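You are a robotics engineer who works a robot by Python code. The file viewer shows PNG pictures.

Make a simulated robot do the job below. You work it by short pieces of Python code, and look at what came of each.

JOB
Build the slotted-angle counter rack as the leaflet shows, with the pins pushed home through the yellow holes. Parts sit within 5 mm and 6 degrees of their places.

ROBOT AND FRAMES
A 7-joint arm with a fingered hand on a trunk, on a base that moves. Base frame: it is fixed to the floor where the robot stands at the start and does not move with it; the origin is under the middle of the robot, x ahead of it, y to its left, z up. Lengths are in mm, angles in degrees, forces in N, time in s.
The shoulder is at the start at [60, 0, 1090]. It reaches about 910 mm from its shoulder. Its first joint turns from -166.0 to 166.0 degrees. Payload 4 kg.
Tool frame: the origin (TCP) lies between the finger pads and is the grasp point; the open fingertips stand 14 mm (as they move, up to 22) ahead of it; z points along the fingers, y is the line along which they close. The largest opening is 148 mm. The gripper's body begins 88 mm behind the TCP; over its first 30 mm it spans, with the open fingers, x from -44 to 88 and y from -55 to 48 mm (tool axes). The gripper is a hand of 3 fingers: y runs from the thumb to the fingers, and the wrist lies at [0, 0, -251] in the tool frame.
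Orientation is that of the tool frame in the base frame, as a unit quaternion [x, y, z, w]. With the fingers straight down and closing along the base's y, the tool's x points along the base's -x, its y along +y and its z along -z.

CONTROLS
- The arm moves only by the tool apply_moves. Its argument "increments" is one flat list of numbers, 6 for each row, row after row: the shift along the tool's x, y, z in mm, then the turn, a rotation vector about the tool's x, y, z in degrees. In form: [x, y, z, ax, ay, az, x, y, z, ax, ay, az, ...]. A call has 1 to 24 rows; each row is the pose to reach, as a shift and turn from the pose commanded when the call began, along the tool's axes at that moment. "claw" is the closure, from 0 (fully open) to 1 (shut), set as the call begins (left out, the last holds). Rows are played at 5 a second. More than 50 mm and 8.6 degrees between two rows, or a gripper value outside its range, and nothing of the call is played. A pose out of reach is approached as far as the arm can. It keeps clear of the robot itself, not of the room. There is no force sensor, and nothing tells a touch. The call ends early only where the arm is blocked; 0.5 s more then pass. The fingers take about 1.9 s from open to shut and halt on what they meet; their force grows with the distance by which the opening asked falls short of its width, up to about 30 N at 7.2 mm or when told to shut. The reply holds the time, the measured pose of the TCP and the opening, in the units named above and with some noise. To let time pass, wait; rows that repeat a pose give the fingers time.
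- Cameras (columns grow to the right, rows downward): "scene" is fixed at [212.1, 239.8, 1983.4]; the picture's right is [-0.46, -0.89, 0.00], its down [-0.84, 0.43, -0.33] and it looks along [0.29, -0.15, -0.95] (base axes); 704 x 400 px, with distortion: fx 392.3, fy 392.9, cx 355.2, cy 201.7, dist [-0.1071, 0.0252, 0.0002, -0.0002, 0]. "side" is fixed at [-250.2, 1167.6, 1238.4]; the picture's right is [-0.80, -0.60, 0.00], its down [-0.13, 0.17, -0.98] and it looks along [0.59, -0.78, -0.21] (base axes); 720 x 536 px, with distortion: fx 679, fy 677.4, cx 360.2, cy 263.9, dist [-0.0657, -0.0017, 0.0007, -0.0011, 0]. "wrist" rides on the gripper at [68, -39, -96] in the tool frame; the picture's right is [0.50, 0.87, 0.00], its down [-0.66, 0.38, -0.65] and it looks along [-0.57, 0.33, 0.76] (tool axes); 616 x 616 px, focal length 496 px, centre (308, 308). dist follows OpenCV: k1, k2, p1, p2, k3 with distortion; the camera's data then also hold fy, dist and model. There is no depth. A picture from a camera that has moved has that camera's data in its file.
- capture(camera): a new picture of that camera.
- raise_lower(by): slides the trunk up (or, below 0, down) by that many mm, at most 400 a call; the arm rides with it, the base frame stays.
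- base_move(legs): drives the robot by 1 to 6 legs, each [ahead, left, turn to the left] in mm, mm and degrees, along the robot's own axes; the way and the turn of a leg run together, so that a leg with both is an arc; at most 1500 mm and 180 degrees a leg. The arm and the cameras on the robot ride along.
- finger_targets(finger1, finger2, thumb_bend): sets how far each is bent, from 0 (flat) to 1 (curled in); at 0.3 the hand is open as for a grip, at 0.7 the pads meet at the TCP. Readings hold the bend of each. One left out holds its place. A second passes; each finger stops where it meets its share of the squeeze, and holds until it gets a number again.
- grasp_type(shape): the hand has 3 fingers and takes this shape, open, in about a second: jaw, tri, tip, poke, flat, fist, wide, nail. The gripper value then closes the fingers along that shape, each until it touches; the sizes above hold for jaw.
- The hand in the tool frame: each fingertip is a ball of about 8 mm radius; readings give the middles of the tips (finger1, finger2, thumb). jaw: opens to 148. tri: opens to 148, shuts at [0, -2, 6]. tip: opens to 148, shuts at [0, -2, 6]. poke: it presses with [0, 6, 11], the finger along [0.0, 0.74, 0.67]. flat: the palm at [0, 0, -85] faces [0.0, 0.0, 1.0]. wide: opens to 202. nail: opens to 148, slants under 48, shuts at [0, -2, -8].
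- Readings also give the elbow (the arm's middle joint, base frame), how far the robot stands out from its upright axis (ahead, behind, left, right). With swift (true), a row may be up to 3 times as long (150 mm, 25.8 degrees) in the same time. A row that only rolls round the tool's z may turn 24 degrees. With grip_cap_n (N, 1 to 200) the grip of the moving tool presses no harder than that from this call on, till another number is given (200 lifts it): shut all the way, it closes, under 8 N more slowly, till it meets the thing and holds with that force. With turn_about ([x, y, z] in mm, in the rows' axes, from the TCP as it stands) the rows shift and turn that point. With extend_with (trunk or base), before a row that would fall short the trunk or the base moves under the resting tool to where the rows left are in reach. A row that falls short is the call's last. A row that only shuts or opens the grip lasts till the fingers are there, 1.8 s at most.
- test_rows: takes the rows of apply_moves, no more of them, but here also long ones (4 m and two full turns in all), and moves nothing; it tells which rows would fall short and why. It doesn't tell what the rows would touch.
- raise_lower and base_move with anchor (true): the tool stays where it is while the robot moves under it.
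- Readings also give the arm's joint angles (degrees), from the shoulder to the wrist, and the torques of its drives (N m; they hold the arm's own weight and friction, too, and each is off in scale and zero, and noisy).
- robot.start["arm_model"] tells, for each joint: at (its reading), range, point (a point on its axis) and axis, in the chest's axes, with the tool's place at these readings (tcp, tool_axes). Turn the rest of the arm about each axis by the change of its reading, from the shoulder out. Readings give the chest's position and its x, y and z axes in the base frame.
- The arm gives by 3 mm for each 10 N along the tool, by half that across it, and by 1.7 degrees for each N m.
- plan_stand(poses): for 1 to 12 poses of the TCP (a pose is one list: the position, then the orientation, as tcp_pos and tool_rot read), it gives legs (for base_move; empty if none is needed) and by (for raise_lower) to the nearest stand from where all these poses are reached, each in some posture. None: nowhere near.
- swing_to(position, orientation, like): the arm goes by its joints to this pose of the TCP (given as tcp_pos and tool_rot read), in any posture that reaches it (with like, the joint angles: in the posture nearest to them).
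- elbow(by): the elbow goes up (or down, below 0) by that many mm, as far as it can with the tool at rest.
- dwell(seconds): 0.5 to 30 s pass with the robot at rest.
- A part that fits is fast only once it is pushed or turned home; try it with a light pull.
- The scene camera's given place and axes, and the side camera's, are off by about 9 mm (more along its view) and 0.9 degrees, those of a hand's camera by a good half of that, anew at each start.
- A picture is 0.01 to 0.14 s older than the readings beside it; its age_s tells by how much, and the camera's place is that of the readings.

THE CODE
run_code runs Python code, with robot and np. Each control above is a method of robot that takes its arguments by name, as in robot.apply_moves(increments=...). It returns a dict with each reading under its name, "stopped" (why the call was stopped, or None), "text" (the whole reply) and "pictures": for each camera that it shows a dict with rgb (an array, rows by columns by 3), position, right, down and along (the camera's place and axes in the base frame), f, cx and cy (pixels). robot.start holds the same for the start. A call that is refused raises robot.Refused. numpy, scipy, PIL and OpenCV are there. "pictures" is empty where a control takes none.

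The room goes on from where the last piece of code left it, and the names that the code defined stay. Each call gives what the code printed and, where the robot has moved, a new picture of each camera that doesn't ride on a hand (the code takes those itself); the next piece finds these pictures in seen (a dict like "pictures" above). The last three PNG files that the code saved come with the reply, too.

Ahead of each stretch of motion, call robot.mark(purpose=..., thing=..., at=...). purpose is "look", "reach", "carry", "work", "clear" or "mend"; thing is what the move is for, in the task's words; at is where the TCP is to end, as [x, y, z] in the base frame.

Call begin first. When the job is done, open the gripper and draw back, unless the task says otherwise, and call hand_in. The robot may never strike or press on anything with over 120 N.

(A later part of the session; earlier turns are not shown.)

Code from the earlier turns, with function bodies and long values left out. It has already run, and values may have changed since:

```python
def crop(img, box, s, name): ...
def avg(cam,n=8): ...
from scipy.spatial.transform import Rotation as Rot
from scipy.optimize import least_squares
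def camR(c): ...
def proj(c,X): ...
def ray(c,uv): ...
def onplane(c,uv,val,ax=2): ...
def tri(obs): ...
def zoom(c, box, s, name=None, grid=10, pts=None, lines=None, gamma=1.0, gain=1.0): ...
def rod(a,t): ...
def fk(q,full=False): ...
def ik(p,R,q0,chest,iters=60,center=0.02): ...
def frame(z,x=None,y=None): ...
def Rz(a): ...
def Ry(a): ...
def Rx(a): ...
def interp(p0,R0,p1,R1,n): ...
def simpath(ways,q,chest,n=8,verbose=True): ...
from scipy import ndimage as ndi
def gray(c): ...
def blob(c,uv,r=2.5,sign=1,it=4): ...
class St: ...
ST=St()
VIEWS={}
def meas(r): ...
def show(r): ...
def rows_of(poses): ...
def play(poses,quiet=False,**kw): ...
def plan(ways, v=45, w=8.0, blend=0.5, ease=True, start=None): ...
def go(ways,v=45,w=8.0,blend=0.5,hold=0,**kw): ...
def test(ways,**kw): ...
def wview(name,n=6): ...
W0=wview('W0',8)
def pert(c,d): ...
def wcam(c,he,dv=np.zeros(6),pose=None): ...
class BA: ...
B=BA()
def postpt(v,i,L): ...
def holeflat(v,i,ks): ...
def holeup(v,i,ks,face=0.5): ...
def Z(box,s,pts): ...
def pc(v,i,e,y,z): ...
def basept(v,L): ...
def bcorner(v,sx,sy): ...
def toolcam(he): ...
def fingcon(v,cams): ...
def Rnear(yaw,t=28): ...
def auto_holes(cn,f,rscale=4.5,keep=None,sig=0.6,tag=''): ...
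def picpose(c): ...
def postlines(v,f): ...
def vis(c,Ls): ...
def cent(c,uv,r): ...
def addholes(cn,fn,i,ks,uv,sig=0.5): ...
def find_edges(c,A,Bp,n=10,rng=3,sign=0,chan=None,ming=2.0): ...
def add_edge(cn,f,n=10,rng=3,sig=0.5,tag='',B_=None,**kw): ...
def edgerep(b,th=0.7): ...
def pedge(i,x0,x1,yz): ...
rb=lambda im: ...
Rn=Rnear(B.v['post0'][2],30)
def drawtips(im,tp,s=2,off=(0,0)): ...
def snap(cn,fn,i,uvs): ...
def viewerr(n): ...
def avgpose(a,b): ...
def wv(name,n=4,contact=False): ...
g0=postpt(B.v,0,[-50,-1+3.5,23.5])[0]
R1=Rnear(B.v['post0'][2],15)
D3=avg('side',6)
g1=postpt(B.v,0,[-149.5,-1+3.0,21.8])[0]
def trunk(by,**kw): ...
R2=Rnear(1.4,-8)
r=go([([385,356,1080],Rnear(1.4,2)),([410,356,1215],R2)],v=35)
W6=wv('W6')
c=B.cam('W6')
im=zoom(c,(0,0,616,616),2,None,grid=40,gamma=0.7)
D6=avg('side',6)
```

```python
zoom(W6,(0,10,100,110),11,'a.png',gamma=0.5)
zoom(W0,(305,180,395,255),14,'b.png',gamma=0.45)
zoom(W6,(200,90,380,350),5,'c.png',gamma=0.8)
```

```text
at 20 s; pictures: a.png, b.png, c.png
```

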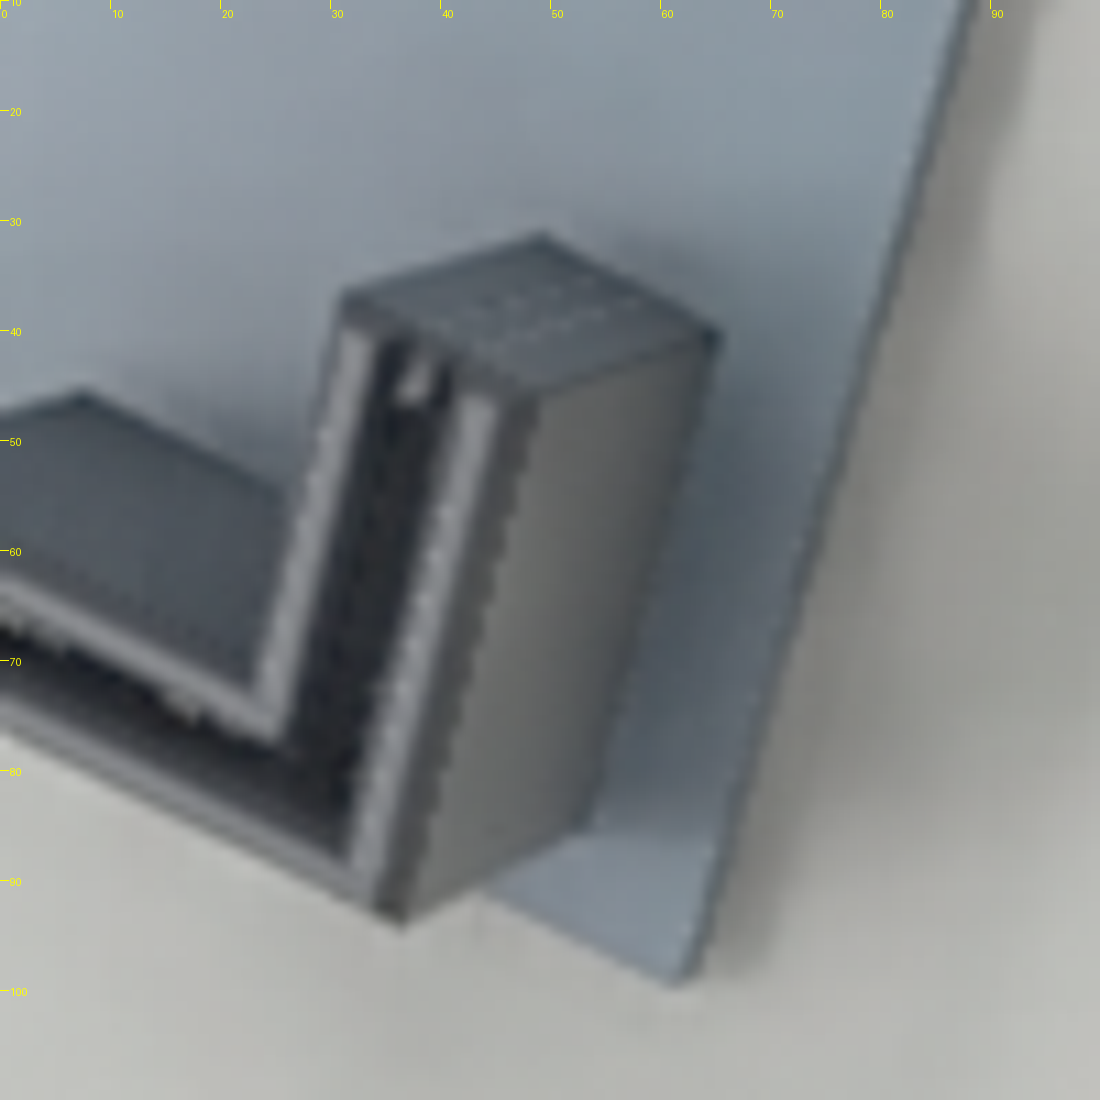

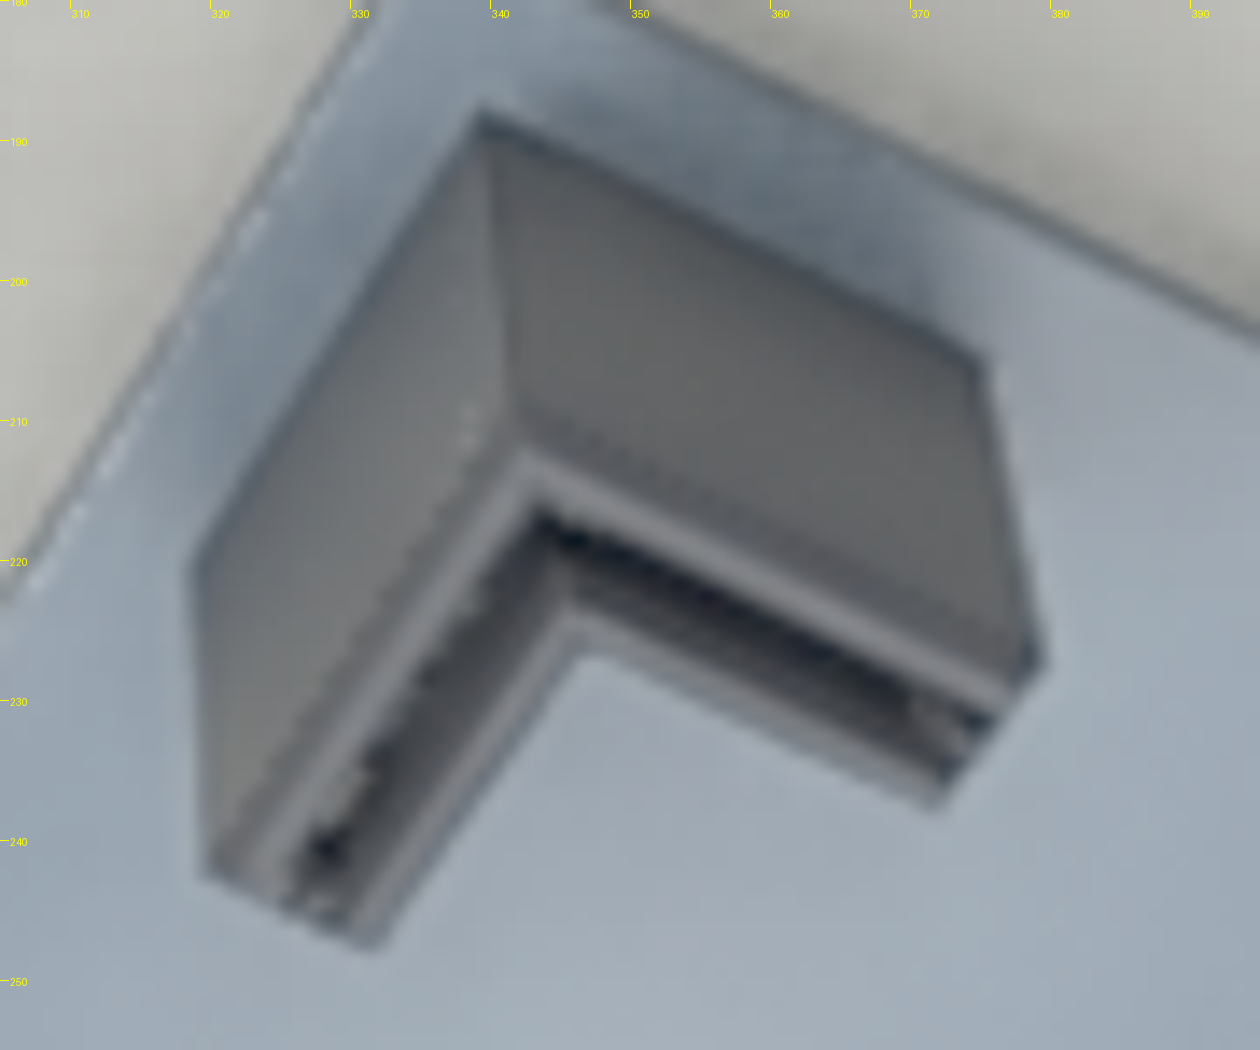

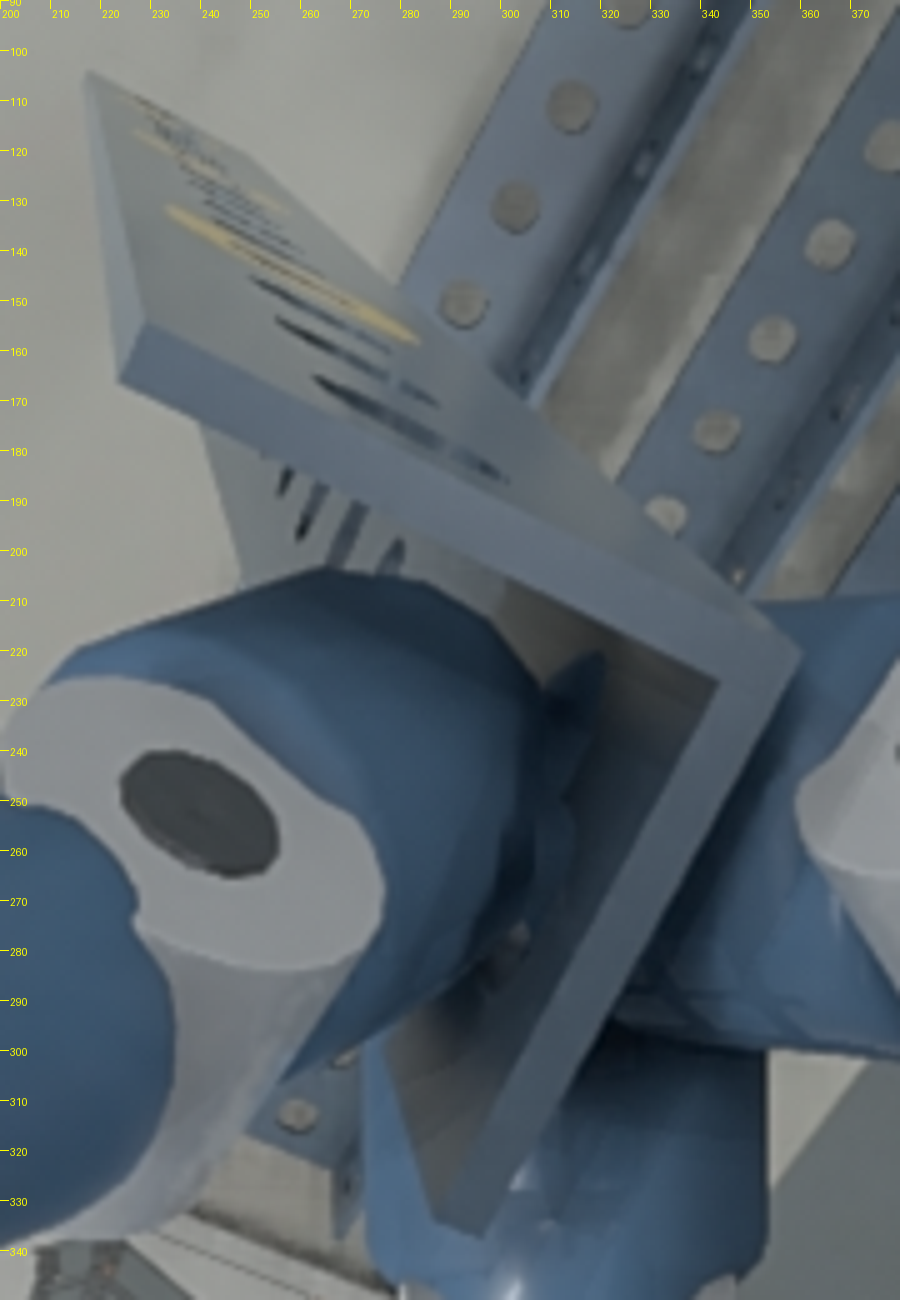

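```python
B.add('sk',[93,164,39,12,42],[5,5,4,3,5])  # outer corner x,y ; arm length; arm thickness; wall height over plate
def sockpt(v,sx,sy,a,b,top):
    cx,cy,La,Tw,Hs=v['sk']; m={'0':0,'L':La,'T':Tw}
    return basept(v,[sx*(cx-m[a]),sy*(cy-m[b]),v['bd'][2]+Hs*top])
def sobs(cn,sx,sy,l,sig=0.5):
    for a,b,top,uv in l: B.obs.append((cn,lambda v,a=a,b=b,top=top:sockpt(v,sx,sy,a,b,top),np.array(uv),sig*(1.6 if top else 1),f'sock{sx}{sy}{a}{b}{top}'))
sobs('W6',1,1,[('L','T',0,(49.3,31)),('L','0',0,(65.8,40.3)),('0','0',0,(53.3,85.5)),('T','L',0,(7.5,45.2)),('L','0',1,(48.8,46)),('0','0',1,(36.6,94.5))])
B.obs.append(('W6',lambda v:bcorner(v,1,1),np.array((61.5,100)),0.6,'plateBL'))
sobs('W0',-1,-1,[('0','0',0,(339.3,187.3)),('0','L',0,(375.5,205.6)),('L','0',0,(318.3,220.5)),('0','L',1,(379.8,227.5)),('L','0',1,(319.3,242.5))])
sobs('W0',1,-1,[('L','0',0,Z((230,160),3.5,(126,498))),('L','T',0,Z((230,160),3.5,(163,511))),('T','L',0,Z((230,160),3.5,(200,592))),('0','0',1,Z((230,160),3.5,(66,662)))])
sobs('W0',-1,1,[('0','L',0,Z((230,160),3.5,(1201,507))),('T','L',0,Z((230,160),3.5,(1170,532))),('L','T',0,Z((230,160),3.5,(1165,612))),('0','0',1,Z((230,160),3.5,(1339,635)))])
sobs('W0',1,1,[('L','T',0,Z((230,160),3.5,(922,812))),('T','L',0,Z((230,160),3.5,(820,830)))])
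c=B.cam('W6')
for i,l in [(1,[(726,41),(699,90),(675,135),(651,179),(628,222),(606,263)]),(2,[(863,64),(834,110),(806,154),(780,197),(755,238),(732,277),(708,315)]),(3,[(953,128),(924,171),(895,213),(868,252),(842,290),(817,328),(793,363)])]:
    snap('W6',holeflat,i,l)
B.add('pd',[28,2.4,15.8,20,340],[0.2,0.15,0.3,0.01,0.3])
B.solve(); B.res(B.v,1.0); B.rep(['S','D','he','zt','pd','base','bd','sk','vW6'])
for n in VIEWS: viewerr(n)
```

```text
[1, 2, 3, 4, 5, 6]
W6 1 0.86; [0, 1, 2, 3, 4, 5, 6]
W6 2 0.75; [0, 1, 2, 3, 4, 5, 6]
W6 3 0.8; cost 202.5 n 711
W0 plate-1-1 max 2.1 mean [-0.11  2.1 ]
W0 plate-11 max 1.15 mean [0.82 1.15]
S signTL max 1.39 mean [0.47 1.39]
W3 holeflat0 max 1.6 mean [-0.54 -0.31]
W3 holeflat1 max 3.5 mean [ 0.34 -0.24]
S [-3.57  4.59 -8.4   0.37 -1.2  -0.66] +- [4.79 4.42 2.25 0.21 0.25 0.13]
D [-8.98 11.5   3.9   0.01 -0.34  0.26] +- [2.96 2.4  2.38 0.09 0.09 0.13]
he [-6.31  1.95  3.52 -0.47 -0.15  0.03 -0.16] +- [1.11 0.98 1.23 0.12 0.12 0.15 0.31]
zt [850.59] +- [1.17]
pd [ 28.04   2.09  15.76  20.   339.82] +- [0.06 0.2  0.07 0.01 0.29]
base [430.55  37.73   1.5 ] +- [1.05 1.05 0.13]
bd [103.67 173.88   6.  ] +- [0.38 0.4  0.49]
sk [ 95.16 165.27  38.06  12.39  37.64] +- [0.26 0.32 0.2  0.24 0.57]
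vW6 [ 0.03 -0.3  -0.1   0.04  0.01  0.04] +- [0.64 0.64 0.6  0.13 0.14 0.12]
W0 fit-cmd [ 0.01  0.05 -0.13 -0.05 -0.09 -0.06] fit-tcp [ 0.21 -0.15 -0.33 -0.05 -0.09  0.05] fit-pic [ 1.02  0.03 -0.96 -0.05 -0.06 -0.  ]
W1 fit-cmd [-0.6  -0.23  0.31 -0.21  0.29 -0.22] fit-tcp [-0.1  -0.03 -0.19  0.07  0.06 -0.  ] fit-pic [ 2.06  0.06 -1.53  0.02  0.17 -0.12]
W2 fit-cmd [ 1.25  0.12 -0.41 -0.03 -0.01  0.18] fit-tcp [ 0.27  1.59 -0.05 -0.03  0.12 -0.03] fit-pic [-0.23  0.84 -1.32  0.02  0.03 -0.03]
W3 fit-cmd [-0.07 -0.51 -0.46  0.12  0.19 -0.02] fit-tcp [-0.14 -0.71  0.91  0.15 -0.15 -0.06] fit-pic [ 1.46 -0.6  -0.94  0.14 -0.06 -0.1 ]
W4 fit-cmd [ 0.29  0.46  0.09 -0.05  0.05 -0.05] fit-tcp [0. 0. 0. 0. 0. 0.] fit-pic [ 0.03 -0.14 -0.39  0.14 -0.06 -0.04]
W5 fit-cmd [-0.78  0.04 -0.21 -0.04 -0.03  0.05] fit-tcp [0. 0. 0. 0. 0. 0.] fit-pic [ 0.29  0.43 -1.14  0.05  0.07  0.01]
W6 fit-cmd [-0.12 -0.25  0.05 -0.08  0.03  0.09] fit-tcp [ 0.03 -0.3  -0.1   0.04  0.01  0.04] fit-pic [ 0.03  0.4  -0.81  0.13 -0.1  -0.15]
at 20 s; pictures: none, as the robot has not moved
```

```python
PW,PTk,PH,PL=28.0,2.4,15.8,340.
def posefun(p0,R0):
    return lambda d:(p0+d[:3],Rot.from_rotvec(np.radians(d[3:6])).as_matrix()@R0)
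def fit_obj(p0,R0,ptobs,edges=(),prior=(20,20,20,20,20,20),iters=3,verbose=True,extra=None):
    # ptobs: (cam,localpts,uv,sig); edges: (cam,A,B,n,rng,sig,kw)
    p,R=np.array(p0,float),R0
    for it in range(iters if edges else 1):
        E=[]
        if it>0 or not ptobs:
          for c,A,Bp,n,rng,sg,kw in edges:
            A=np.array(A,float);Bp=np.array(Bp,float)
            e=find_edges(c,p+R@A,p+R@Bp,n,rng,**kw)
            if e: E.append((c,np.array([A+(Bp-A)*x[0] for x in e]),np.array([x[1] for x in e]),np.array([x[2] for x in e]),sg))
        pf=posefun(np.array(p0,float),R0)
        def res(d,det=False):
            pp,RR=pf(d); o=[d/np.array(prior)]
            for c,L,uv,sg in ptobs:
                e=proj(c,pp+np.atleast_2d(L)@RR.T)-np.atleast_2d(uv); o.append(e.ravel()/sg)
                if det: print('pts',len(e),'mean',e.mean(0),'max',np.abs(e).max().round(2))
            for c,L,P,N,sg in E:
                e=((proj(c,pp+L@RR.T)-P)*N).sum(1); o.append(e/sg)
                if det: print('edge',len(e),'mean',e.mean().round(2),'max',np.abs(e).max().round(2))
            if extra: o.append(np.atleast_1d(extra(pp,RR)))
            return np.concatenate(o)
        d0=np.r_[p-p0,np.degrees(Rot.from_matrix(R@R0.T).as_rotvec())]
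        r=least_squares(res,d0,loss='soft_l1',f_scale=1.5); p,R=pf(r.x)
    if verbose: res(r.x,True); print('sd',np.sqrt(np.diag(np.linalg.inv(r.jac.T@r.jac))))
    return p,R
def withimg(cn,img): c=B.cam(cn); c['f32']=img['f32']; c['rgb']=img['rgb']; return c
def ring(c,uv,r=6):
    im=c['f32']; g=np.clip((im[...,0]+im[...,1])/2-im[...,2]-8,0,None); u,v=uv
    for i in range(4):
        ys,xs=np.mgrid[-r:r+.01:0.25,-r:r+.01:0.25]; val=ndi.map_coordinates(g,[v-.5+ys,u-.5+xs],order=1)*((xs**2+ys**2)<=r*r)
        m=ndi.binary_fill_holes(val>val.max()*0.4); u+=xs[m].mean(); v+=ys[m].mean()
    return np.array([u,v])
cD=withimg('D',D6); cW=B.cam('W6')
ya=np.array([ring(cD,p) for p in Z((240,100),4.5,[(419,319),(378,591),(340,848)])]); yb=np.array([ring(cD,p) for p in Z((240,100),4.5,[(484,327),(441,597),(401,854)])])
print(ya,yb)
YA=[[x,0,PH] for x in(-100,0,100)]; YB=[[x,-PH,0] for x in(-100,0,100)]
TOP=np.array([[-170,0,0],[-170,-PTk,PTk],[-170,-PW,0],[-170,-PW,PTk],[-170,0,PW],[-170,-PTk,PW]])
top=Z((200,90),5,[(803,653),(720,684),(146,320),(117,381),(485,1239),(432,1215)])
low=Z((200,90),5,[(88,69),(245,153)])
R0=Ry(81); p0=np.array([425,355,1060.])
pP,RP=fit_obj(p0,R0,[(cD,YA,ya,0.4),(cD,YB,yb,0.4),(cW,TOP,top,1.2),(cW,[[170,-PW,0],[170,0,0]],low,0.5)])
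print(pP,'axis',RP[:,0]*100,'a',RP[:,1]*100)
def toolpose(n):
    c=VIEWS[n]; p,R=c['tcp']; dv=B.v['v'+n]; return p+dv[:3],Rot.from_rotvec(np.radians(dv[3:])).as_matrix()@R
pt_,Rt=toolpose('W6'); inh=(Rt.T@(pP-pt_),Rt.T@RP); print(inh[0],np.degrees(Rot.from_matrix(inh[1]).as_euler('xyz')[::1]) ,'\n',inh[1]); print('grip in post',RP.T@(pt_+Rt@[0,-3,5]-pP))
pP2,RP2=fit_obj(pP,RP,[(cW,TOP,top,1.2),(cW,[[170,-PW,0],[170,0,0]],low,0.5)]); print('wrist only low end',pP2+RP2@[170,0,0],'both',pP+RP@[170,0,0])
```

```text
[[333.19 171.06]
 [324.15 231.6 ]
 [315.52 288.67]] [[347.47 172.75]
 [346.34 237.16]
 [329.28 289.88]]
pts 3 mean [-0.01 -0.  ] max 0.1
pts 3 mean [-3.14 -1.36] max 8.63
pts 6 mean [-0.04 -0.14] max 0.84
pts 2 mean [-0.02 -0.3 ] max 0.47
sd [0.18 0.16 0.25 0.07 0.05 0.31]
[ 422.64  353.93 1059.48] axis [ 20.18   0.67 -97.94] a [-3.77 99.93 -0.09]
[-34.31  -1.95 152.28] [179.8  -70.32 179.52] 
 [[-0.34  0.01 -0.94]
 [ 0.    1.    0.01]
 [ 0.94  0.   -0.34]]
grip in post [-150.23   -0.83   17.27]
pts 6 mean [-0.02 -0.01] max 0.73
pts 2 mean [0.01 0.01] max 0.31
sd [0.23 0.18 0.5  0.08 0.05 0.3 ]
wrist only low end [457.09 355.18 893.14] both [456.93 355.07 892.98]
at 20 s; pictures: none, as the robot has not moved
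```

```python
CX,CY=90.1,160.2
def post_target(sx,sy,dz=0):
    yaw={(-1,1):0,(1,1):-90,(1,-1):180,(-1,-1):90}[(sx,sy)]
    R=Rz(B.v['base'][2]+yaw)@Ry(90)
    return basept(B.v,[sx*CX,sy*CY,B.v['bd'][2]+170+dz])[0],R
def tool_for(obj,inh):
    R=obj[1]@inh[1].T; return obj[0]-R@inh[0],R
for s_ in [(1,-1),(1,1),(-1,-1),(-1,1)]:
    p,R=tool_for(post_target(*s_,55),inh); print(s_,p,R[:,2])
robot.mark(purpose='carry',thing='first post to the back right socket',at=list(np.round(tool_for(post_target(1,-1),inh)[0])))
pe,Re=tool_for(post_target(1,-1,55),inh)
Rv=tool_for(post_target(-1,1),inh)[1]
ways=[([415,310,1250],Rz(-15)@Rv),([460,120,1255],Rz(-90)@Rv),(pe+[0,0,15],Rz(-175)@Rv),(pe,Re)]
ps=plan(ways,v=40,w=8); print(len(ps))
r=robot.test_rows(increments=rows_of(ways[:3])); print(r['text'])
q=simpath(ways,ST.last['joint angles'],np.array(ST.last['chest position']))
```

```text
(1, -1) [ 505.88 -122.72 1236.53] [ 0.34  0.01 -0.94]
(1, 1) [ 519.09  181.3  1236.53] [-0.01  0.34 -0.94]
(-1, -1) [ 342.01 -105.84 1236.53] [ 0.01 -0.34 -0.94]
(-1, 1) [ 355.22  198.18 1236.53] [-0.34 -0.01 -0.94]
24
every row is in reach
fingertips at the last pose, as now bent (base frame): [[512.0, -125.0, 1249.0], [503.0, -126.0, 1244.0], [506.0, -114.0, 1246.0]]
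[ 415.  310. 1250.] q [-13.  36.  43.  53.  -6. 108. -25.] worst 0.0 elbow [ 268.   73. 1405.] wrist [ 497.  290. 1486.]
[ 460.  120. 1255.] q [21.  8. 30. 87. 16. 84.  6.] worst 0.0 elbow [ 140.  -12. 1477.] wrist [ 462.   36. 1491.]
[ 506. -123. 1252.] q [34.  4. 15. 91.  8. 67. 63.] worst 0.0 elbow [ 114.  -26. 1482.] wrist [ 422. -132. 1487.]
[ 506. -123. 1237.] q [33.  4. 15. 95.  6. 63. 69.] worst 0.0 elbow [ 112.  -23. 1482.] wrist [ 422. -125. 1472.]
at 20 s; pictures: scene, side
```

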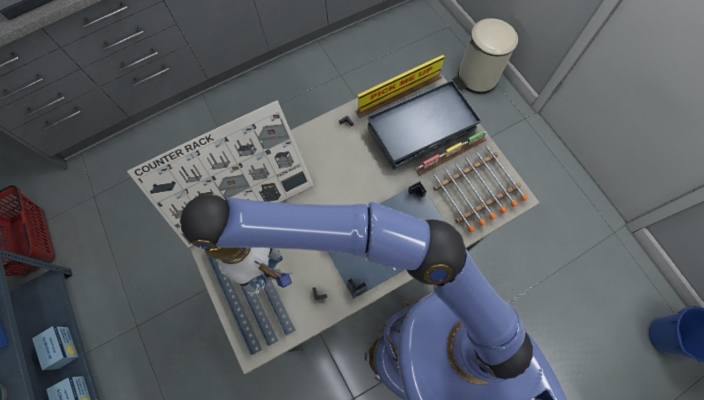

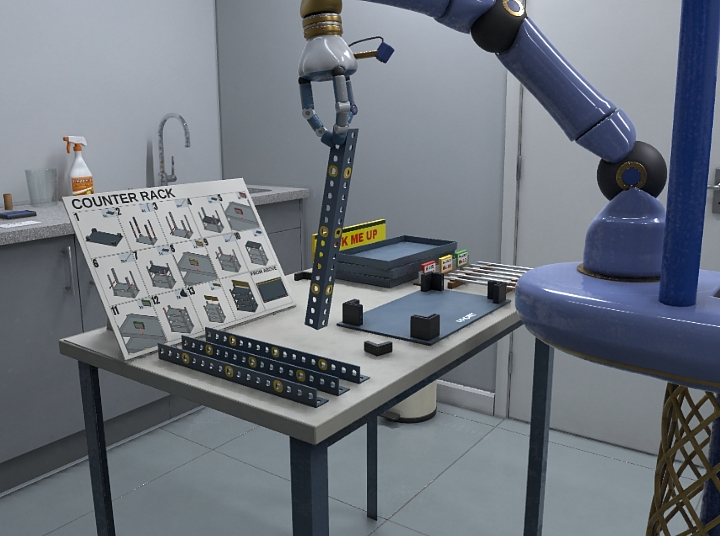

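```python
r=play(ps); print(r['fingertips'])
W7=wv('W7'); D7=avg('side',6)
def objlines(p,R):
    xs=np.linspace(-170,170,18); out=[]
    for y,z in [(0,0),(0,PW),(-PW,0)]: out.append(p+np.c_[xs,xs*0+y,xs*0+z]@R.T)
    for e in(-170,170): out.append(p+np.array([[e,0,0],[e,0,PW],[e,-PTk,PW],[e,-PTk,PTk],[e,-PW,PTk],[e,-PW,0],[e,0,0]])@R.T)
    return out
def socklines(v,sx,sy):
    return [np.concatenate([sockpt(v,sx,sy,a,b,t) for a,b in['00','0L','TL','TT','LT','L0','00']]) for t in(0,1)]
def inworld(n,inh):
    p,R=toolpose(n); return p+R@inh[0],R@inh[1]
c=B.cam('W7'); o=inworld('W7',inh)
zoom(c,(0,0,616,616),2,'a.png',grid=40,gamma=0.7,lines=objlines(*o)+socklines(B.v,1,-1))
zoom(c,(170,60,290,180),9,'b.png',gamma=0.6,lines=socklines(B.v,1,-1))
zoom(withimg('D',D7),(380,90,480,310),5.5,'c.png',gamma=0.7,lines=objlines(*o)[3:]+socklines(B.v,1,-1))
```

```text
t=25.6 stop=None tcp=[ 505.4 -121.6 1237.3] err=[-0.48  1.12  0.77] rot_err=[-0.3  -0.14 -0.05] w=2.1 q=[44.  4. 26. 95.  5. 63. 70.]
[[5.0, 2.4, 4.3], [-5.1, 3.3, 5.0], [0.4, -8.8, 5.0]]
at 26 s; pictures: scene, side, a.png, b.png, c.png
```

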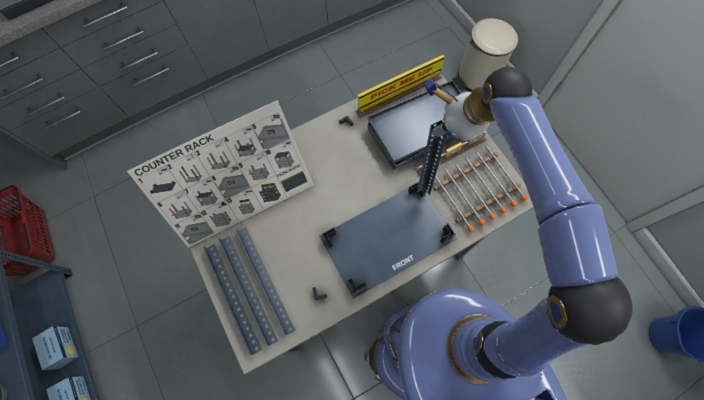

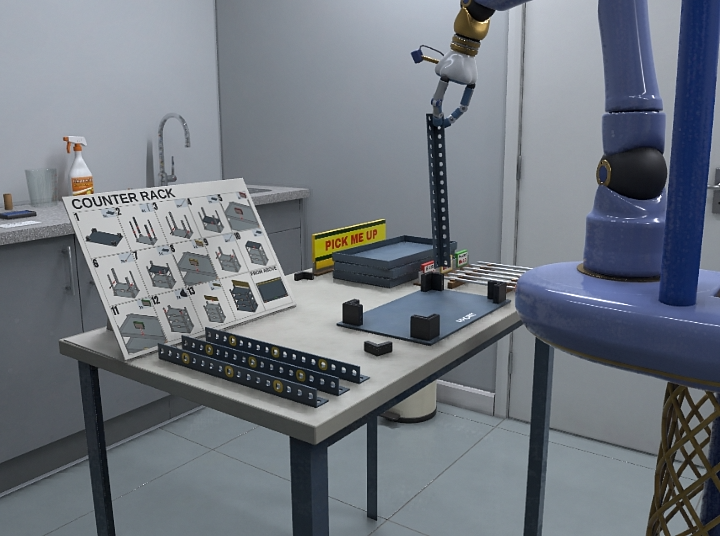

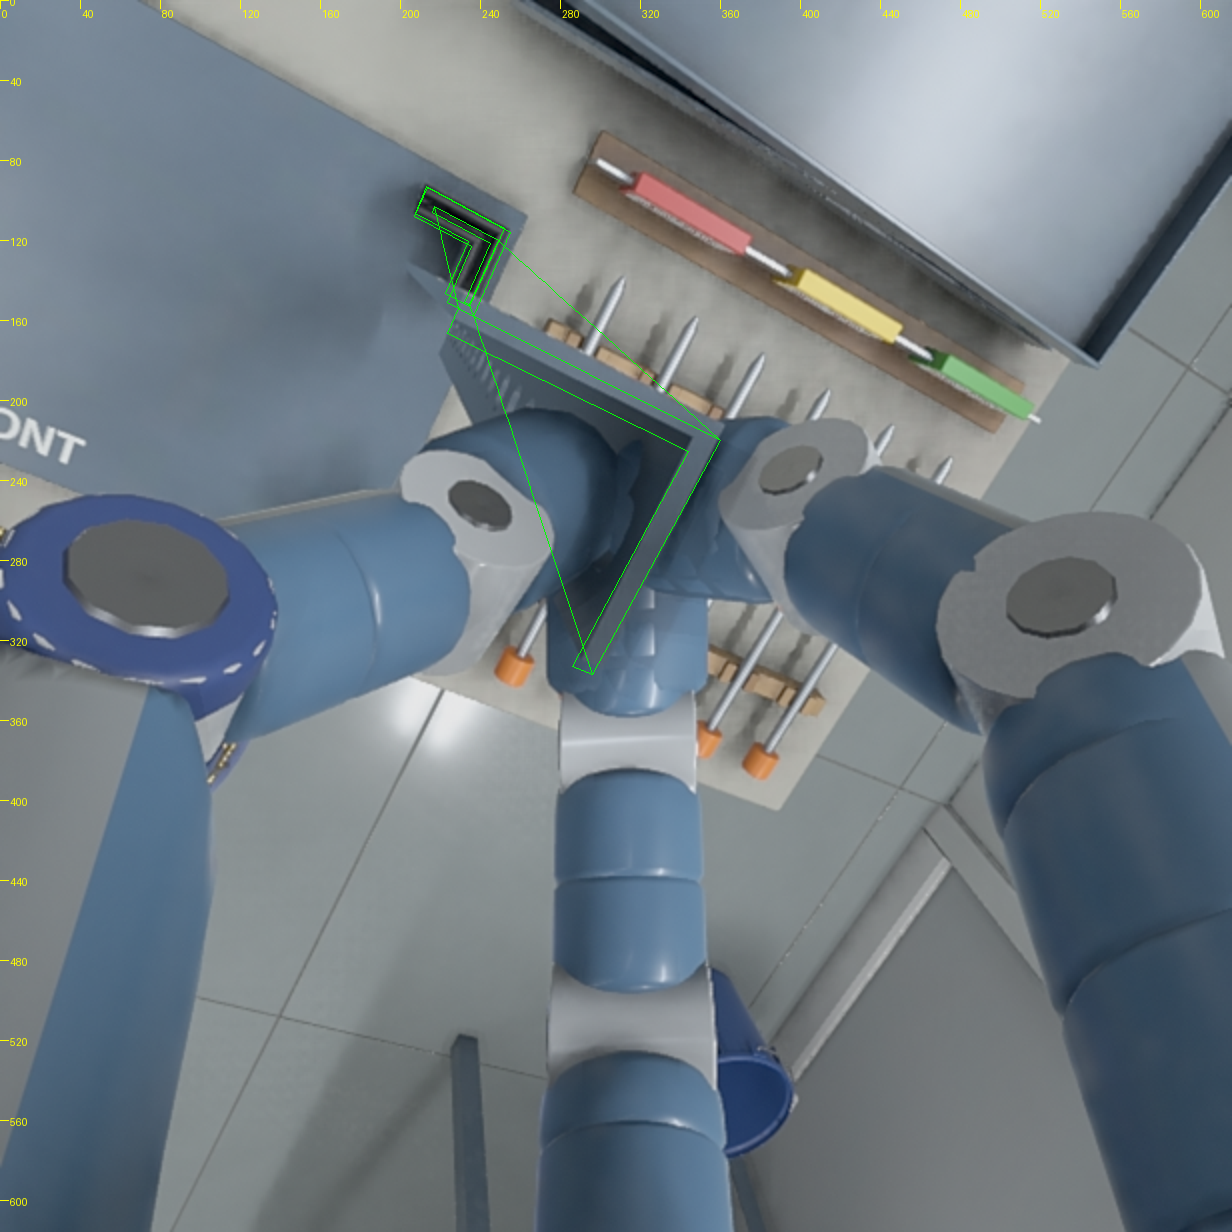

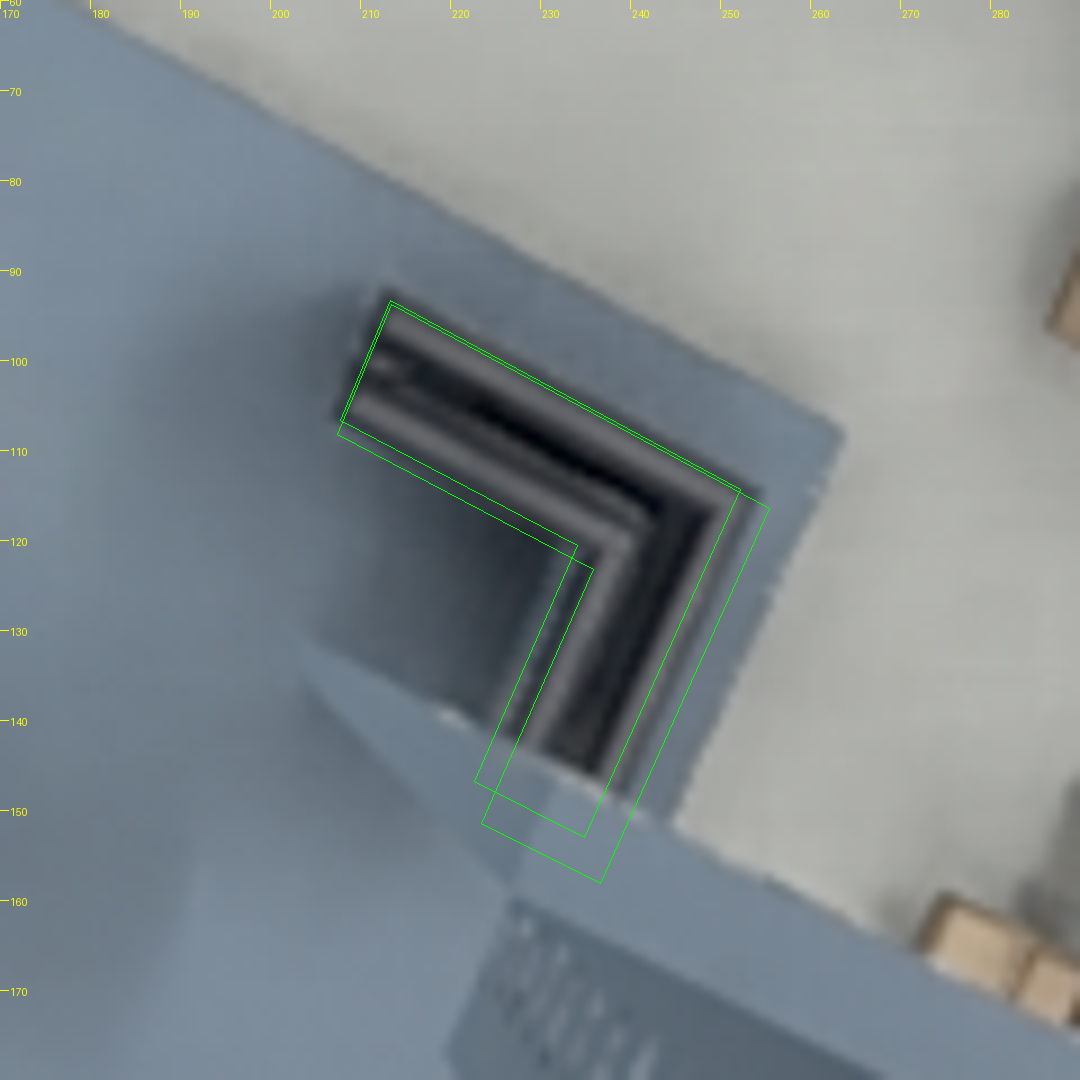

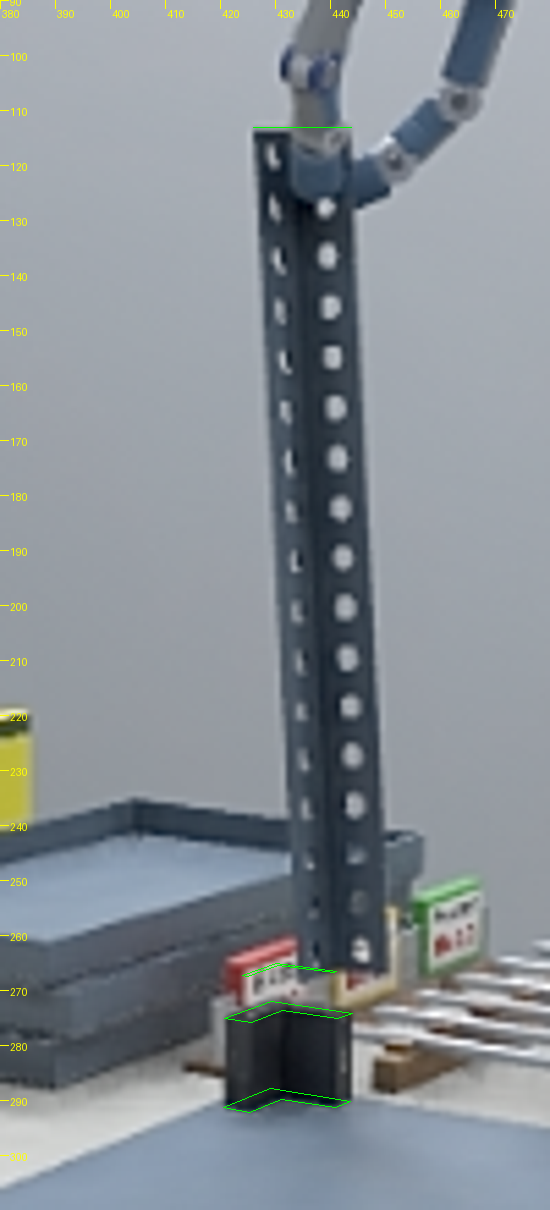

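```python
def addsock_edges(cn,sx,sy,l,rng=2.5):
    for a,b,t,a2,b2,t2 in l:
        add_edge(cn,lambda v,a=a,b=b,t=t,a2=a2,b2=b2,t2=t2:(lambda P,Q:(P+(Q-P)*.15,P+(Q-P)*.85))(sockpt(v,sx,sy,a,b,t)[0],sockpt(v,sx,sy,a2,b2,t2)[0]),n=4,rng=rng,tag=f'sock{a}{b}{a2}{b2}')
def plate_edge(cn,P,Q,rng=2.5,top=1,n=8):
    def f(v):
        bd=v['bd']; return basept(v,[[P[0]*bd[0],P[1]*bd[1],bd[2]*top],[Q[0]*bd[0],Q[1]*bd[1],bd[2]*top]])
    add_edge(cn,f,n=n,rng=rng,tag=f'plate{P}{Q}',chan=rb)
B.obs.append(('W7',lambda v:bcorner(v,1,-1),np.array((264,107.6)),0.5,'plateBR'))
sobs('W7',1,-1,[('0','L',1,(212.6,92.2)),('T','L',1,(207,106.3)),('0','0',1,(255,114.6))],0.35)
plate_edge('W7',(1,-0.97),(1,-0.1)); plate_edge('W7',(0.97,-1),(0.65,-1),n=4); plate_edge('W7',(-1,-0.3),(-1,-0.15),n=4,rng=3)
B.pt('pin1',[('W7',(257,333.5))]); 
B.solve(); B.res(B.v,1.2); edgerep(B); B.rep(['he','zt','base','bd','sk','vW7'])
cW=B.cam('W7'); cD=withimg('D',D7)
zoom(cW,(195,120,375,345),5,'a.png',gamma=0.8)
hol=np.array([blob(cD,p,2.5) for p in Z((380,90),5.5,[(327,255),(332,356),(338,457),(343,557),(348,657),(353,755),(355,803),(360,950)])])
HL=[[x,-1.2,PH] for x in(-120,-80,-40,0,40,80,100,160)]
o=inworld('W7',inh)
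pP,RP=fit_obj(o[0],o[1],[(cD,HL,hol,0.5),(cW,[[170,-PW,0]],[(203.6,130.6)],0.7),(cW,TOP[[1]],Z((0,0),2,[(688,454)]),2)])
print(pP+RP@[170,0,0],post_target(1,-1)[0]+[0,0,-170],RP[:,0],RP[:,1])
zoom(cW,(195,120,375,345),5,'b.png',gamma=0.8,lines=objlines(pP,RP))
```

```text
cost 490.0 n 737
W0 plate-1-1 max 1.99 mean [0.36 1.99]
W0 plate1-1 max 1.33 mean [0.24 1.33]
S pin1 max 2.05 mean [2.05 0.2 ]
D pin1 max 3.92 mean [ 1.94 -3.92]
S signTL max 1.61 mean [0.48 1.61]
W3 holeflat0 max 1.61 mean [-0.55 -0.32]
W3 holeflat1 max 3.47 mean [ 0.33 -0.22]
W7 pin1 max 31.19 mean [-31.19  -3.55]
('W1', 'p0 top', 0.5) 10 mean 0.02 max 0.97
('W7', 'plate(-1, -0.3)(-1, -0.15)', 0.5) 2 mean -0.19 max 2.04
he [-7.    2.52  4.46 -0.48 -0.15  0.12 -0.12] +- [0.82 0.82 1.24 0.11 0.11 0.15 0.3 ]
zt [849.97] +- [1.16]
base [431.67  38.27   1.57] +- [0.68 0.7  0.13]
bd [104.12 173.51   5.89] +- [0.29 0.37 0.47]
sk [ 95.16 165.18  38.05  12.34  37.58] +- [0.24 0.32 0.19 0.22 0.57]
vW7 [-0.04  0.03 -0.57  0.04 -0.06 -0.3 ] +- [0.67 0.66 0.75 0.15 0.15 0.21]
pts 8 mean [ 0.08 -0.01] max 0.24
pts 1 mean [ 0.   -0.13] max 0.13
pts 1 mean [-0.05 -0.66] max 0.66
sd [1.06 0.35 0.42 0.15 0.29 4.28]
[ 497.43 -119.29  912.38] [ 526.11 -119.41  855.87] [-0.08  0.   -1.  ] [-0.12 -0.99  0.01]
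at 26 s; pictures: a.png, b.png
```

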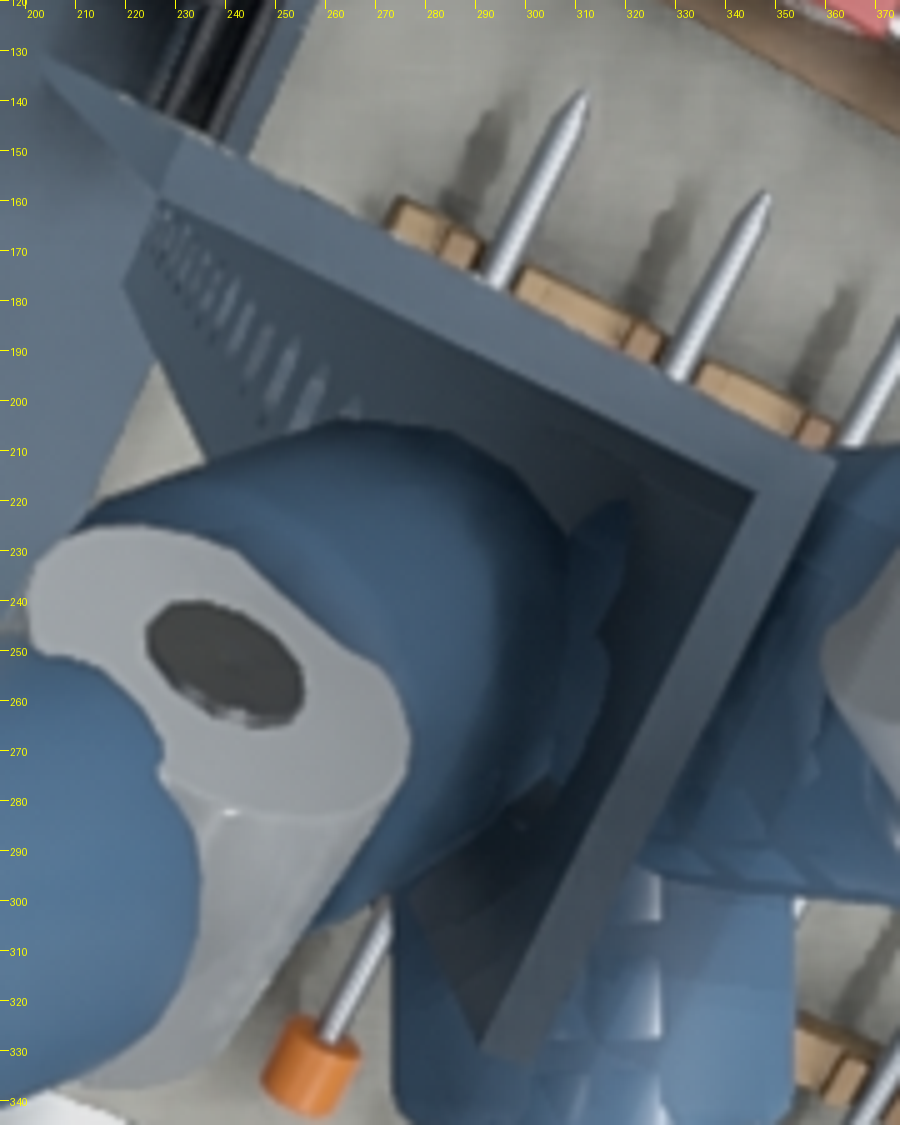

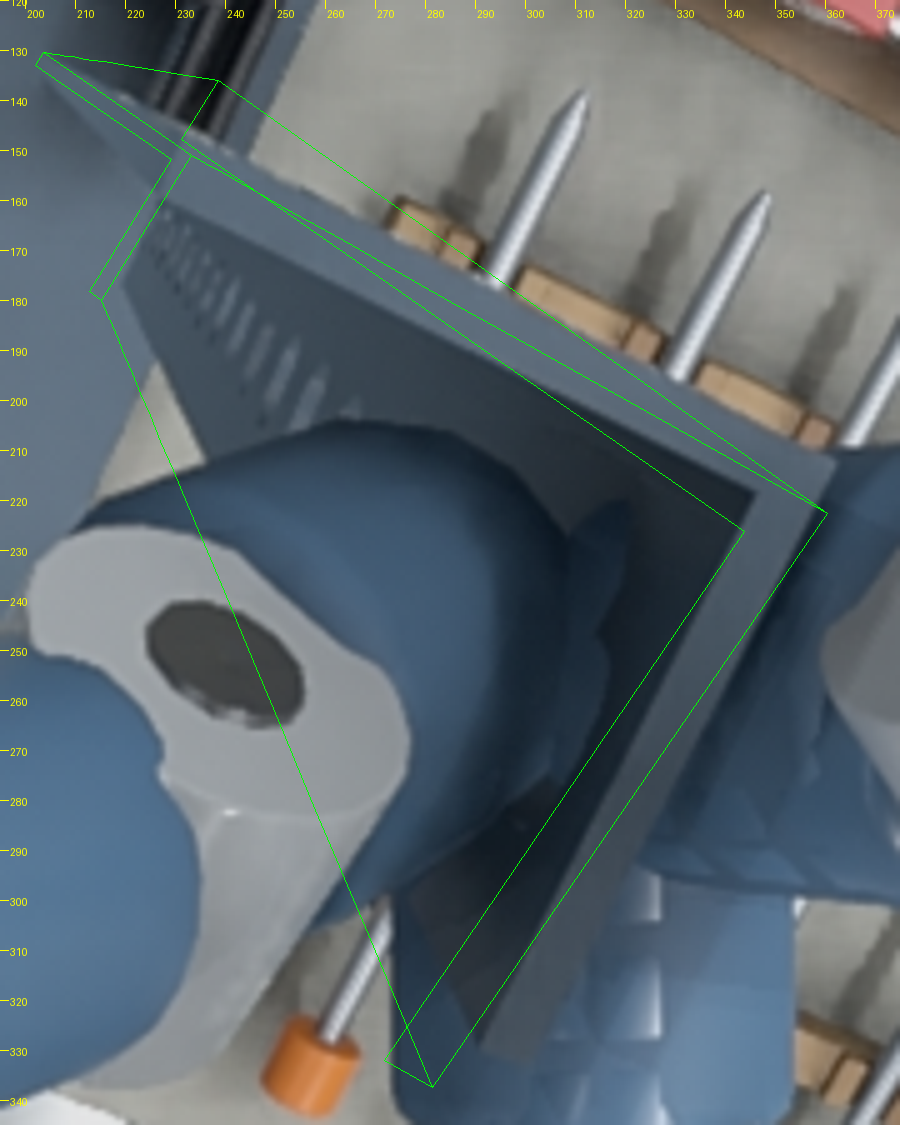

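```python
B.obs=[o for o in B.obs if not(o[0]=='W7' and o[4]=='pin1')]
B.extra=[f for f in B.extra if not(hasattr(f,'tag') and f.tag[1]=='plate(-1, -0.3)(-1, -0.15)')]
B.obs=[o for o in B.obs if not(o[0]=='W3' and o[4]=='holeflat1')]
B.pt('pin2',[('W7',(257,333.5))]); 
B.solve(); B.res(B.v,1.2); edgerep(B); B.rep(['he','zt','base','bd','sk','vW7'])
cW=B.cam('W7'); cD=withimg('D',D7)
top=Z((195,120),5,[(837,459),(756,491),(185,135),(158,198),(530,1064),(479,1043)])
o=inworld('W7',inh)
pP,RP=fit_obj(o[0],o[1],[(cD,HL,hol,0.5),(cW,[[170,-PW,0],[170,-PTk,PW]],Z((195,120),5,[(43,54),(121,285)]),0.5),(cW,TOP,top,1.2)])
tg=post_target(1,-1)
print(pP+RP@[170,0,0],tg[0]+[0,0,-170],RP[:,0]*100,RP[:,1]*100,tg[1][:,1]*100)
pt_,Rt=toolpose('W7'); print('grip in post',RP.T@(pt_+Rt@[0,-3,5]-pP))
zoom(cW,(195,120,375,345),5,'b.png',gamma=0.8,lines=objlines(pP,RP))
```

```text
cost 167.8 n 725
W0 plate-1-1 max 1.8 mean [0.09 1.8 ]
S signTL max 1.42 mean [0.48 1.42]
W3 holeflat0 max 1.46 mean [-0.47 -0.42]
('W1', 'p0 top', 0.5) 10 mean 0.01 max 0.95
he [-6.73  2.13  3.51 -0.49 -0.14  0.   -0.14] +- [0.82 0.81 1.22 0.11 0.12 0.14 0.3 ]
zt [850.65] +- [1.14]
base [430.85  38.06   1.48] +- [0.67 0.7  0.13]
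bd [103.95 173.82   5.97] +- [0.31 0.37 0.48]
sk [ 95.06 165.26  38.    12.37  37.68] +- [0.24 0.32 0.19 0.22 0.57]
vW7 [-0.05 -0.07  0.05 -0.06  0.1   0.1 ] +- [0.67 0.67 0.68 0.15 0.16 0.15]
pts 8 mean [-0.09  0.03] max 0.21
pts 2 mean [0.   0.08] max 0.13
pts 6 mean [0.   0.04] max 0.45
sd [0.16 0.16 0.31 0.05 0.05 0.29]
[ 500.11 -120.39  911.32] [ 525.07 -119.75  856.62] [ -7.5   -0.19 -99.72] [  3.5  -99.94  -0.07] [  2.59 -99.97   0.  ]
grip in post [-150.56   -1.15   16.93]
at 26 s; pictures: b.png
```

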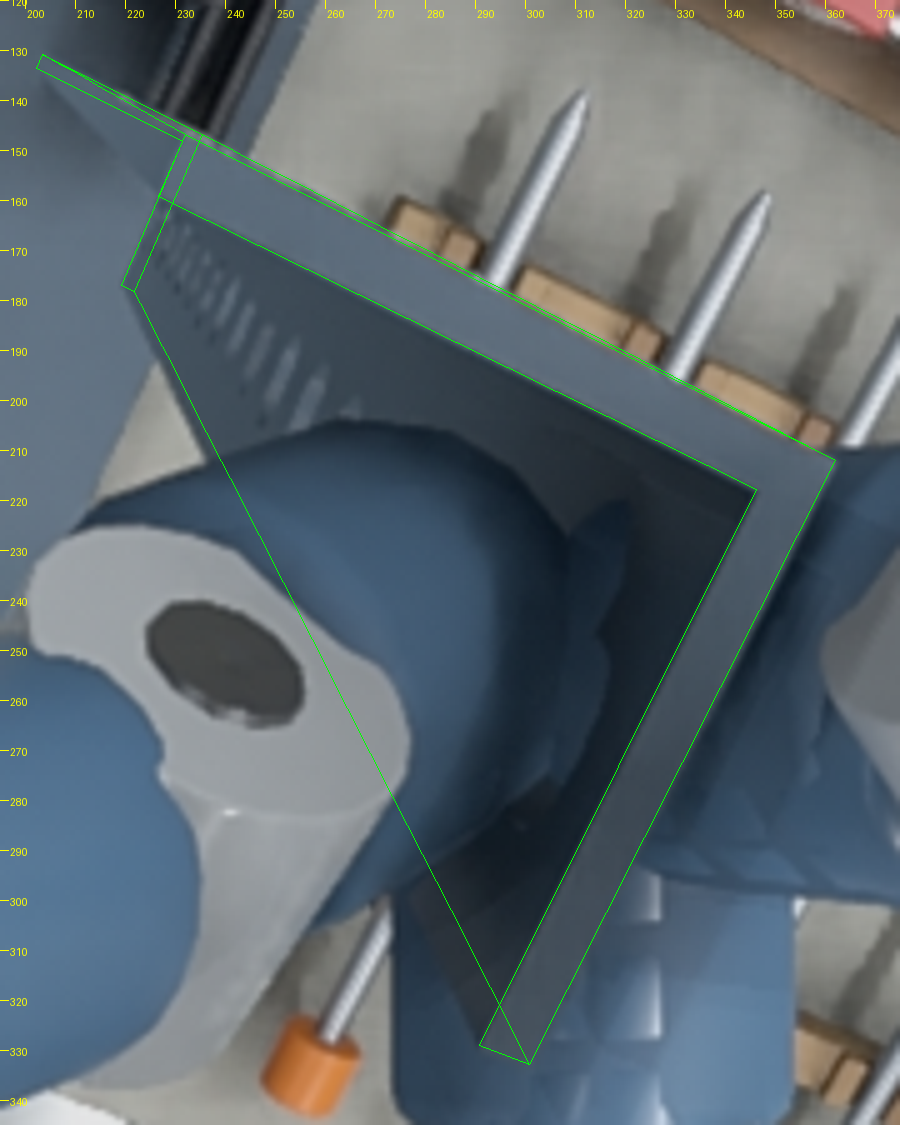

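```python
inh=(Rt.T@(pP-pt_),Rt.T@RP)
foot=pP+RP@[170,0,0]; d=tg[0]+[0,0,-170+44]-foot; d+= (pt_-ST.p)*[0,0,0]
r=go([(ST.p+d,Rz(-0.4)@ST.R)],v=7)
W8=wv('W8'); D8=avg('side',6); cW=B.cam('W8'); o=inworld('W8',inh)
zoom(cW,(180,100,280,200),10,'a.png',gamma=0.6,lines=objlines(*o)[3:]+socklines(B.v,1,-1)[1:])
zoom(cW,(180,100,280,200),10,'b.png',gamma=0.6)
zoom(withimg('D',D8),(410,240,460,300),16,'c.png',gamma=0.6,lines=objlines(*o)+socklines(B.v,1,-1))
```

```text
t=27.2 stop=None tcp=[ 530.2 -121.1 1227.2] err=[-0.64  0.99  1.38] rot_err=[-0.12 -0.25  0.03] w=2.1 q=[41.  8. 27. 92.  2. 62. 73.]
at 27 s; pictures: scene, side, a.png, b.png, c.png
```

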